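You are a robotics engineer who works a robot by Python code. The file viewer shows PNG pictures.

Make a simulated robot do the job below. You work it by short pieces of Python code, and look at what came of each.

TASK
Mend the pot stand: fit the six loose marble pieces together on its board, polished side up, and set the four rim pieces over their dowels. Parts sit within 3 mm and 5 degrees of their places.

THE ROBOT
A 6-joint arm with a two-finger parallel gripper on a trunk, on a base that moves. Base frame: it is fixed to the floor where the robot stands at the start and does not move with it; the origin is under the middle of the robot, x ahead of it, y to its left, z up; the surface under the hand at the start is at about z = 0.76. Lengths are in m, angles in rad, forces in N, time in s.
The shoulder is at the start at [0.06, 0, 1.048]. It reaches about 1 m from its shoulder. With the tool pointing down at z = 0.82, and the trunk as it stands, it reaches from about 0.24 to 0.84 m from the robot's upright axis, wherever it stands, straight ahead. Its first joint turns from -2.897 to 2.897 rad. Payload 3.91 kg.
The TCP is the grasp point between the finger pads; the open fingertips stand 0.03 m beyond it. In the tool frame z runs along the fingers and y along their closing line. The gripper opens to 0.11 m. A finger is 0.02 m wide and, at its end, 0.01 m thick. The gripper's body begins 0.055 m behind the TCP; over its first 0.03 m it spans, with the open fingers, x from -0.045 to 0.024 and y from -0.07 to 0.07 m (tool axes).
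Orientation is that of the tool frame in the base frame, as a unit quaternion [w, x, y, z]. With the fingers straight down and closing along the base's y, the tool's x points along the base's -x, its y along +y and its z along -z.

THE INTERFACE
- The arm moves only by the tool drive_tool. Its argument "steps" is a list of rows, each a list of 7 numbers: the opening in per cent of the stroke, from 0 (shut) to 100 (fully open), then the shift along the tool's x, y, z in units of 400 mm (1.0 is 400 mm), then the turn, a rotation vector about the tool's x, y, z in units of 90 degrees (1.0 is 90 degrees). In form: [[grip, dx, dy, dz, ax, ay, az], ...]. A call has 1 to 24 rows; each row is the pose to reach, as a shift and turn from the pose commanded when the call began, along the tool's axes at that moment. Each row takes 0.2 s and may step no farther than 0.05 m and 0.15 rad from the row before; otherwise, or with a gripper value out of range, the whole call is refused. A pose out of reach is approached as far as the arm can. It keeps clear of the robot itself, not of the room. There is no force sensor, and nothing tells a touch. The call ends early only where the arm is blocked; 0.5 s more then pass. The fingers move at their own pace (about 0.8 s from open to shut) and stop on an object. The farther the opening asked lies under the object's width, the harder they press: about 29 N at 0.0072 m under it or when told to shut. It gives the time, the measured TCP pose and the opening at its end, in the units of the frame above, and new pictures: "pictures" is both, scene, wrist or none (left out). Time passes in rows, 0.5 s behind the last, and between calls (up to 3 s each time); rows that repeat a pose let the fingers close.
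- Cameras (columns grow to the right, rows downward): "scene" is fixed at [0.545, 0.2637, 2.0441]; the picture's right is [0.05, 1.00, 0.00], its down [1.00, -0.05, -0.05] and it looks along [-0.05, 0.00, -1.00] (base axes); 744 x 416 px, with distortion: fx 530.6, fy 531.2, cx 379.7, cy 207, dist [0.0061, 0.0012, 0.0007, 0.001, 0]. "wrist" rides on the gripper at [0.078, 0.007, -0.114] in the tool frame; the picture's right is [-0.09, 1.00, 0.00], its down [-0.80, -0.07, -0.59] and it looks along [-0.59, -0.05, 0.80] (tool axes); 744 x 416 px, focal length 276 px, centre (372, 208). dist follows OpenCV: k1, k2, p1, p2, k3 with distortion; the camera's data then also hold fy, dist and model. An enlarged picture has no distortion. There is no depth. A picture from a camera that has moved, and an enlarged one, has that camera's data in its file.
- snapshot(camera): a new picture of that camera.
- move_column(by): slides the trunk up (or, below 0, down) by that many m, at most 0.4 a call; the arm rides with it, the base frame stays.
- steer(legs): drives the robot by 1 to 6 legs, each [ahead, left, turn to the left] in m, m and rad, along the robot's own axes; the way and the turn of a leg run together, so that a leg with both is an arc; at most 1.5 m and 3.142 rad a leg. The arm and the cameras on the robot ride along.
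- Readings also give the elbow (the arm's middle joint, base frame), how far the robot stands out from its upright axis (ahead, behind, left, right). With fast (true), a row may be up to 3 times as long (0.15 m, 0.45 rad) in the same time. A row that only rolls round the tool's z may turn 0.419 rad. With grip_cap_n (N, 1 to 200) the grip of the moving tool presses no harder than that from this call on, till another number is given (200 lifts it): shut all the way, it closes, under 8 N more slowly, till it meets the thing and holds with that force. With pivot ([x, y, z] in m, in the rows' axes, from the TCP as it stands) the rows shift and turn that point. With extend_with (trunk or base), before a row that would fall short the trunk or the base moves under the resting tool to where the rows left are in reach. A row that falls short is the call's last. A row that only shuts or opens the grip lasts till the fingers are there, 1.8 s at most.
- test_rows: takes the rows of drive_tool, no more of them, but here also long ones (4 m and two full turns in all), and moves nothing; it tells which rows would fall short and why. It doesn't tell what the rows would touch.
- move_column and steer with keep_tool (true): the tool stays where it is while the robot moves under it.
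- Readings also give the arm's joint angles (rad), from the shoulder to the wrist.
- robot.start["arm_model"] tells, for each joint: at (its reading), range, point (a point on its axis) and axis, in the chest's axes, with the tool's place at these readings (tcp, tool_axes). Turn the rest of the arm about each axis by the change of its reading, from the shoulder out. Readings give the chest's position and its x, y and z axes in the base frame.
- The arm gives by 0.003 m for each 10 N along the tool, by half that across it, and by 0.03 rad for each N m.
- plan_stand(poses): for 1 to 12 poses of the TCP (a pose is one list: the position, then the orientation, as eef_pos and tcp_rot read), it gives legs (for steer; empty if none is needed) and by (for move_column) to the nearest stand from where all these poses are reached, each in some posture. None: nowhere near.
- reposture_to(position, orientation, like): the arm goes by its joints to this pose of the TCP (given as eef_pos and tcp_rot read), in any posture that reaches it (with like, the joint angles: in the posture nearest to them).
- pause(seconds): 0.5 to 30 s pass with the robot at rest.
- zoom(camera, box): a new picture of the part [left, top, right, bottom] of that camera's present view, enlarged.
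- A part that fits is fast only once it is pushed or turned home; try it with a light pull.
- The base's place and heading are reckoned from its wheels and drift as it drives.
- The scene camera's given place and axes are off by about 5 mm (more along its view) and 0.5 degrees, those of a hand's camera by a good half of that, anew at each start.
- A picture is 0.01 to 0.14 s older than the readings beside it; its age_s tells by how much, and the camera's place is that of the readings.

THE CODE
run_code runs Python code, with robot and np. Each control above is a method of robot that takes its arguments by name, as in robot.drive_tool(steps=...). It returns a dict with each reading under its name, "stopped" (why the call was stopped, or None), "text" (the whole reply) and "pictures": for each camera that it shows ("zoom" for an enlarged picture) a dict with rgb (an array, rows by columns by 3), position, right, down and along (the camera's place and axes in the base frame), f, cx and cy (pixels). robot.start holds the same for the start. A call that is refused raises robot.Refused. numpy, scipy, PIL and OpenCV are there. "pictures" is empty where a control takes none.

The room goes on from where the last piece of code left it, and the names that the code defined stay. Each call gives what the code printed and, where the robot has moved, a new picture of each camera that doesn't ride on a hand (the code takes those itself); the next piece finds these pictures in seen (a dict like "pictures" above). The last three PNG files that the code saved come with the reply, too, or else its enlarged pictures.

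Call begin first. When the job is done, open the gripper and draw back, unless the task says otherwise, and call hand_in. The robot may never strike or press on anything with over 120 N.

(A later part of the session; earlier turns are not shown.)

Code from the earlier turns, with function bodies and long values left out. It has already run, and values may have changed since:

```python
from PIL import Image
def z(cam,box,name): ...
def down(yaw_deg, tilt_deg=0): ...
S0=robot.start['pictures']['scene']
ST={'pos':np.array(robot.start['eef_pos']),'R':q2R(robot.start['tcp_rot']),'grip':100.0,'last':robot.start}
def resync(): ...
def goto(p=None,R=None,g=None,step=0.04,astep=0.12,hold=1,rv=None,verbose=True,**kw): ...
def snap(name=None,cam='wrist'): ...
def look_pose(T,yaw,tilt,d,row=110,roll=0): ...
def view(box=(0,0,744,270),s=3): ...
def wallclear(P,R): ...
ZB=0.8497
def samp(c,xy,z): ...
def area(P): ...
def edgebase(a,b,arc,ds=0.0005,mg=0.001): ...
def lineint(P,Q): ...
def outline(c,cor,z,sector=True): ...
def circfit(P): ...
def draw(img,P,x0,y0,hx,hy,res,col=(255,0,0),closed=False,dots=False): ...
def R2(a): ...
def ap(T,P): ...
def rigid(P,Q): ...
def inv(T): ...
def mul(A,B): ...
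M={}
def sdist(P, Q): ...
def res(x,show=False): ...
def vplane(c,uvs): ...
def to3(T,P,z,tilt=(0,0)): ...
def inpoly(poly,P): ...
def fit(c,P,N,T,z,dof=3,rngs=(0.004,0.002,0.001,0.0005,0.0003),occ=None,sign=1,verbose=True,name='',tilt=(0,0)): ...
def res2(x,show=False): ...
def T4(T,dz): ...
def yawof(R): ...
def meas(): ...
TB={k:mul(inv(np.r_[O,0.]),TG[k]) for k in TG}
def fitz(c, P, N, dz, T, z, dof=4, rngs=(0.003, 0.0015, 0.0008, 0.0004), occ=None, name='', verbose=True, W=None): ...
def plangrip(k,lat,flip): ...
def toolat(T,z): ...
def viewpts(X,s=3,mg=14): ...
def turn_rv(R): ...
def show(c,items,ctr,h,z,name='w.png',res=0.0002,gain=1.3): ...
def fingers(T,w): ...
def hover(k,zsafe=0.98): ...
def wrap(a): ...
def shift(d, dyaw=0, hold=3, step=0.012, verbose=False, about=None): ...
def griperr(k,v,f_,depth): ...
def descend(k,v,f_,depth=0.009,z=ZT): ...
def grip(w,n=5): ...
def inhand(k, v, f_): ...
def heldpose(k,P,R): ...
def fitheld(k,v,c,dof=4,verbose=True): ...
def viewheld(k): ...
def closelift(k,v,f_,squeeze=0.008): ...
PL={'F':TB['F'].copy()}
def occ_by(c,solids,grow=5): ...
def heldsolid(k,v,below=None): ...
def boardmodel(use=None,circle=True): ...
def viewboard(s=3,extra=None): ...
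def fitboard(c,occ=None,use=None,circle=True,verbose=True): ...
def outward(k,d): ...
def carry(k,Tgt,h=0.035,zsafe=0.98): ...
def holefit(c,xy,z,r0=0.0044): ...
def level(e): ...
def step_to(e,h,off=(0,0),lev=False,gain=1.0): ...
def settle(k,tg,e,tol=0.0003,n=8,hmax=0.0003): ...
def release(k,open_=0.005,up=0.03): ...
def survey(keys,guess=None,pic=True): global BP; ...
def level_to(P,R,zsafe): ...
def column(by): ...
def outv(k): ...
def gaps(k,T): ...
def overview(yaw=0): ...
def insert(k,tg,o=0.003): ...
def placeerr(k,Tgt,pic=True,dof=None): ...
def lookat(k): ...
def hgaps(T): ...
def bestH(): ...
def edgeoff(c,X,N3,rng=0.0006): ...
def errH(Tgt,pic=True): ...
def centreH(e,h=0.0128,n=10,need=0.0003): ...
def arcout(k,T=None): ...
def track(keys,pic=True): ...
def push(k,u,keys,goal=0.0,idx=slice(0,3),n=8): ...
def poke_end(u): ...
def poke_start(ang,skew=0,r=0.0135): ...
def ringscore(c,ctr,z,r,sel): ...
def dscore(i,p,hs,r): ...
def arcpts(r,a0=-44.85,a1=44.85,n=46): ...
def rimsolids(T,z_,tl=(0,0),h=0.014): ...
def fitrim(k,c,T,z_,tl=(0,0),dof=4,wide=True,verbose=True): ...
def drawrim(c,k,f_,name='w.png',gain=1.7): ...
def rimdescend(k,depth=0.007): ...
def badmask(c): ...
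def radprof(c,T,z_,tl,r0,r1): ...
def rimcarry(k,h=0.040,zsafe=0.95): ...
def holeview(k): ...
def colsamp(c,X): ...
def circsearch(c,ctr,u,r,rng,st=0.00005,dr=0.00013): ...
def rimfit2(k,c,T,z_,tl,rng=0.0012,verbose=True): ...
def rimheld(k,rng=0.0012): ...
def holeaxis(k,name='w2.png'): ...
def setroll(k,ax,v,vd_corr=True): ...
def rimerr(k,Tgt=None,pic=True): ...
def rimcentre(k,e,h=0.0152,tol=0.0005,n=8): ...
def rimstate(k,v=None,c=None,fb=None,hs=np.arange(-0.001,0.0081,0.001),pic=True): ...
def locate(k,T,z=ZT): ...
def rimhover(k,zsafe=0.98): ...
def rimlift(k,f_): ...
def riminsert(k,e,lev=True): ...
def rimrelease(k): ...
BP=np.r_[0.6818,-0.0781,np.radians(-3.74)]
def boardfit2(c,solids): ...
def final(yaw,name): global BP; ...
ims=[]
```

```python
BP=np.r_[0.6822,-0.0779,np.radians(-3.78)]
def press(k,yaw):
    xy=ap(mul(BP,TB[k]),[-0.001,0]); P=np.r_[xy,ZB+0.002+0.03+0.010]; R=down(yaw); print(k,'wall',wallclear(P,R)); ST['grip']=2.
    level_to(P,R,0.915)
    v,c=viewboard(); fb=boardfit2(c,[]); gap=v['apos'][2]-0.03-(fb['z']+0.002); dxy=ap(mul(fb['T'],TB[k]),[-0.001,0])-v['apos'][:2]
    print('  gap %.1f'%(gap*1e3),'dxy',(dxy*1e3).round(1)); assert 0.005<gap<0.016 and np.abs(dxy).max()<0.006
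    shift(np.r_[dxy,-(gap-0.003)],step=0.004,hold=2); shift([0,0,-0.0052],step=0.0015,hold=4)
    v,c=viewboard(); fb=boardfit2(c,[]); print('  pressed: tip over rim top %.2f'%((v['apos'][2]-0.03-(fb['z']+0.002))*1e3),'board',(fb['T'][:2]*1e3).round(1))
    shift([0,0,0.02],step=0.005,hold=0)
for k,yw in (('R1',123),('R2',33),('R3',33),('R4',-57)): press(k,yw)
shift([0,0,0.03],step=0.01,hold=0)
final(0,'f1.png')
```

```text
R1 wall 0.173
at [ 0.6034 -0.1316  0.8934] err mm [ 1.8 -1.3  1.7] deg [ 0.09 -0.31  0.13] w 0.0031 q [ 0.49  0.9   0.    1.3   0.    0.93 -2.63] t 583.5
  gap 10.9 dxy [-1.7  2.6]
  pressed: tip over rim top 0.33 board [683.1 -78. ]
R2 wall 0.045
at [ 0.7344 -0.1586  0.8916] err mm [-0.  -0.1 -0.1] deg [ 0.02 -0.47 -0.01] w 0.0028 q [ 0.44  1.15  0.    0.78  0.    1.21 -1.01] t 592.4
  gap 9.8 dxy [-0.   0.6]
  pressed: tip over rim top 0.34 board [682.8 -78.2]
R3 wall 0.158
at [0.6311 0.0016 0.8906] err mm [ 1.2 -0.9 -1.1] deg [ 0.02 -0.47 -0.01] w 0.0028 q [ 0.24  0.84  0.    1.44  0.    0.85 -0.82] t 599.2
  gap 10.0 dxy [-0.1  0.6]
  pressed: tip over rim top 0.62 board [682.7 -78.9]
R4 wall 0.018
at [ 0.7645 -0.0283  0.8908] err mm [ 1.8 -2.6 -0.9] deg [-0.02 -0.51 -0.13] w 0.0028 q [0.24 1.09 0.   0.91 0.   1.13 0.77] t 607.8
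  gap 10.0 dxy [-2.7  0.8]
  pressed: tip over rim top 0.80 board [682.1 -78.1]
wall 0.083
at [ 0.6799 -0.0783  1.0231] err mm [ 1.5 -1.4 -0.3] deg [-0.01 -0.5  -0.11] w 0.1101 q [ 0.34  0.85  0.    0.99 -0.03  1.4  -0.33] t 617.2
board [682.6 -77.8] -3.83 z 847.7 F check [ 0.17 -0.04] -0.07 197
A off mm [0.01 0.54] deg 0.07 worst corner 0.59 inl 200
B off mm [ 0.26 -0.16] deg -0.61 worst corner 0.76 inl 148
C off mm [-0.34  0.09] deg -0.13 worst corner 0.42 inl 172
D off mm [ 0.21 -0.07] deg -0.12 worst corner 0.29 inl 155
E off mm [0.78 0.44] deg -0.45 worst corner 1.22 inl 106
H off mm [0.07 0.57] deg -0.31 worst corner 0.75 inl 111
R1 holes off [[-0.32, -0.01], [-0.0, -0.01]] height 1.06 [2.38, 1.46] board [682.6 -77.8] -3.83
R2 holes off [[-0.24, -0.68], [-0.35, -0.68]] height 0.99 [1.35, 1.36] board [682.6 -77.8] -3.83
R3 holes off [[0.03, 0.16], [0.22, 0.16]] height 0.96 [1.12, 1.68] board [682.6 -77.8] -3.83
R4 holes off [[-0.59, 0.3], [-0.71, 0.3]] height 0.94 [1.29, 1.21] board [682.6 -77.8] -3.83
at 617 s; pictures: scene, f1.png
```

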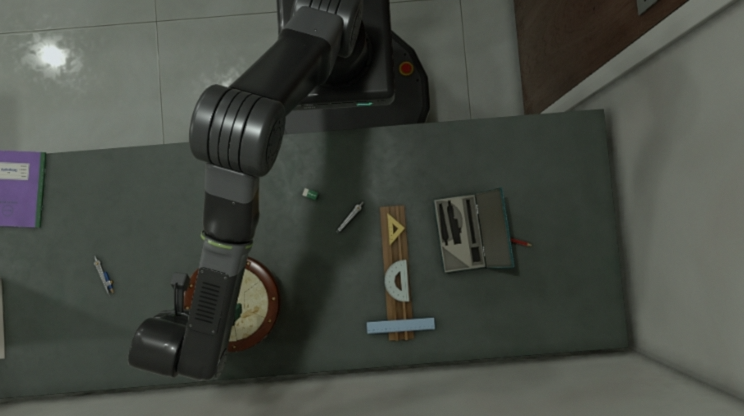

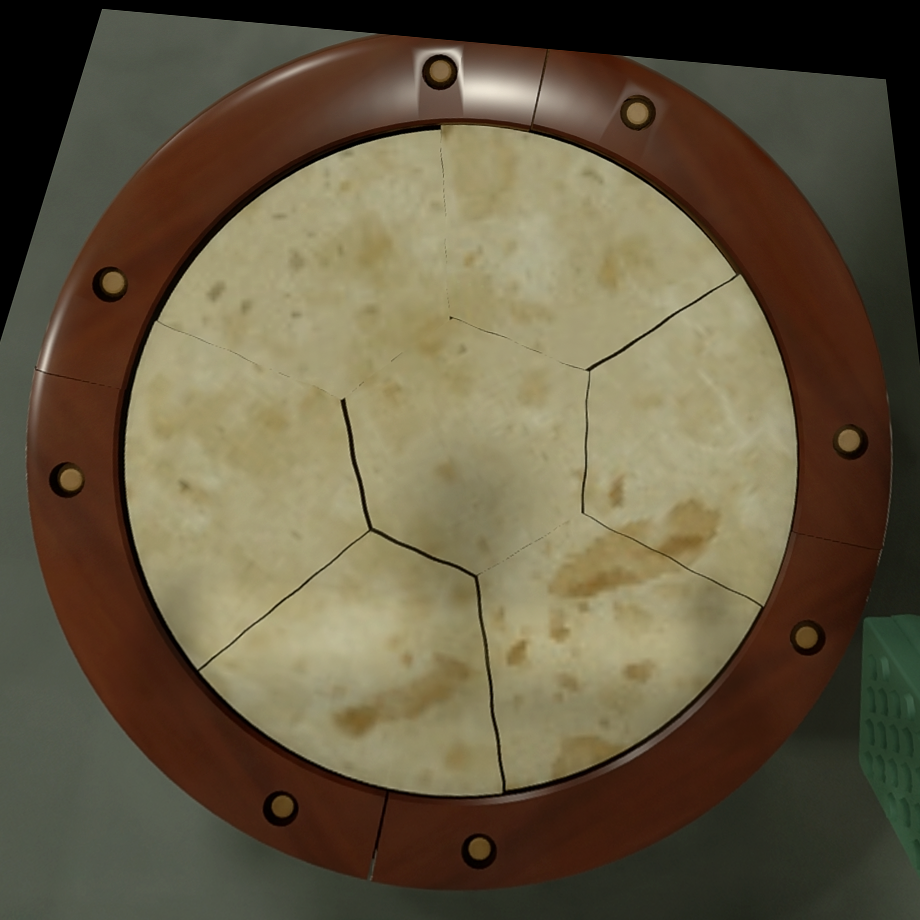

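```python
ST['grip']=100.
level_to(np.array([0.36,-0.22,1.09]),down(0),1.05)
robot.pause(seconds=3)
S2=snap(cam='scene'); Image.fromarray(np.vstack([S0['rgb'],S2['rgb']])).save('cmp.png')
a=z('scene',[150,240,320,360],'z1.png'); print(ST['w'])
```

```text
at [ 0.3554 -0.2223  1.0917] err mm [-4.6 -2.3  1.7] deg [-0.23 -0.46 -0.23] w 0.1101 q [ 0.94  0.44  0.    1.45  0.    1.24 -0.93] t 621.6
(417, 744, 3) {'position': array([0.545 , 0.2637, 2.0441]), 'right': array([0.0505, 0.9987, 0.    ]), 'down': array([ 0.9973, -0.0504, -0.0536]), 'along': array([-0.0535,  0.0027, -0.9986]), 'f': 1845.9, 'cx': 875.3, 'cy': -114.3, 'age_s': 0.047}
0.1101
at 625 s; pictures: scene, cmp.png, z1.png
```

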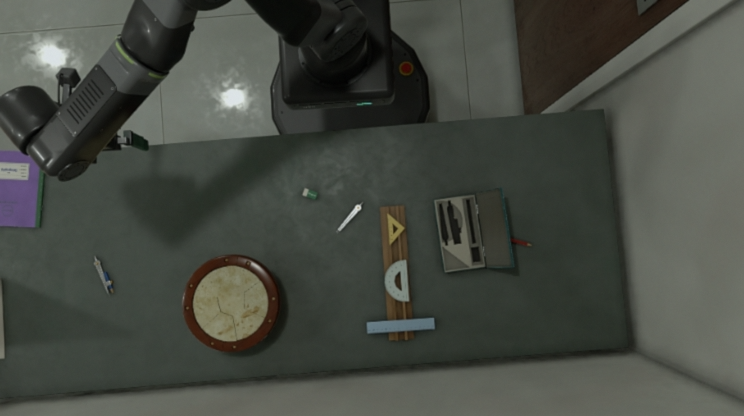

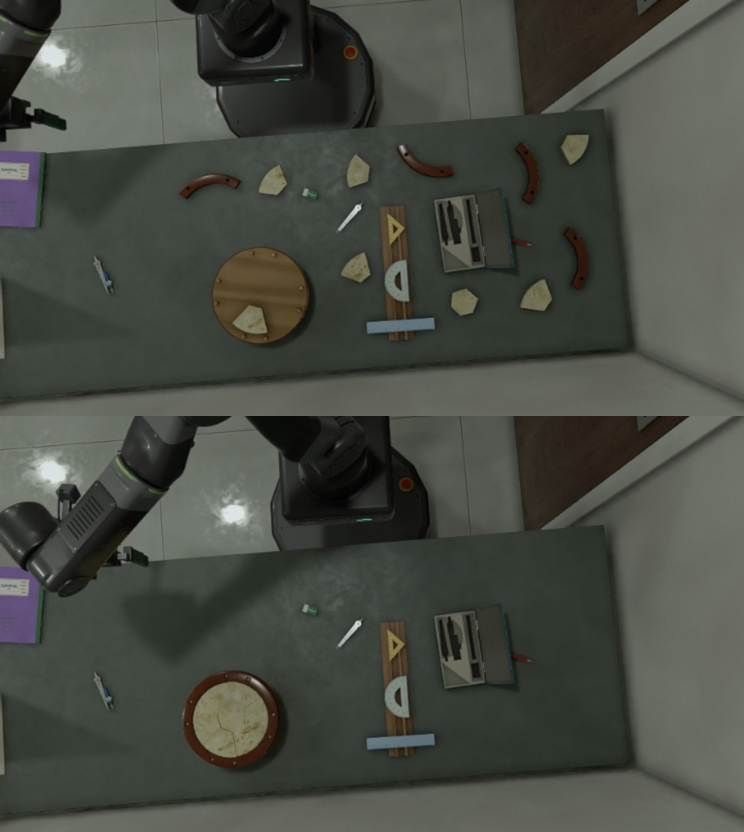

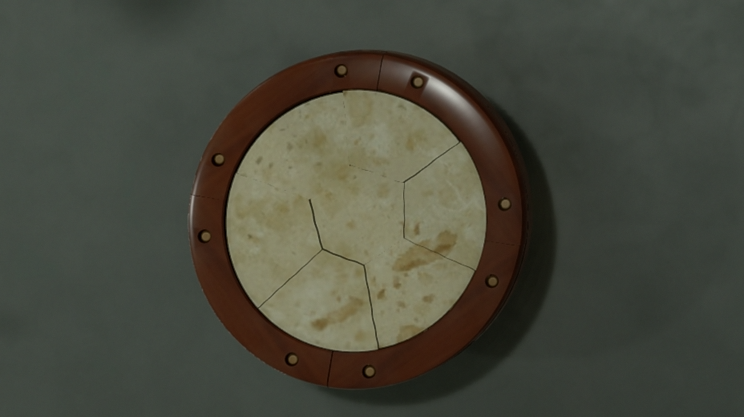

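Request:
hand_in()

```text
Handed in.
```

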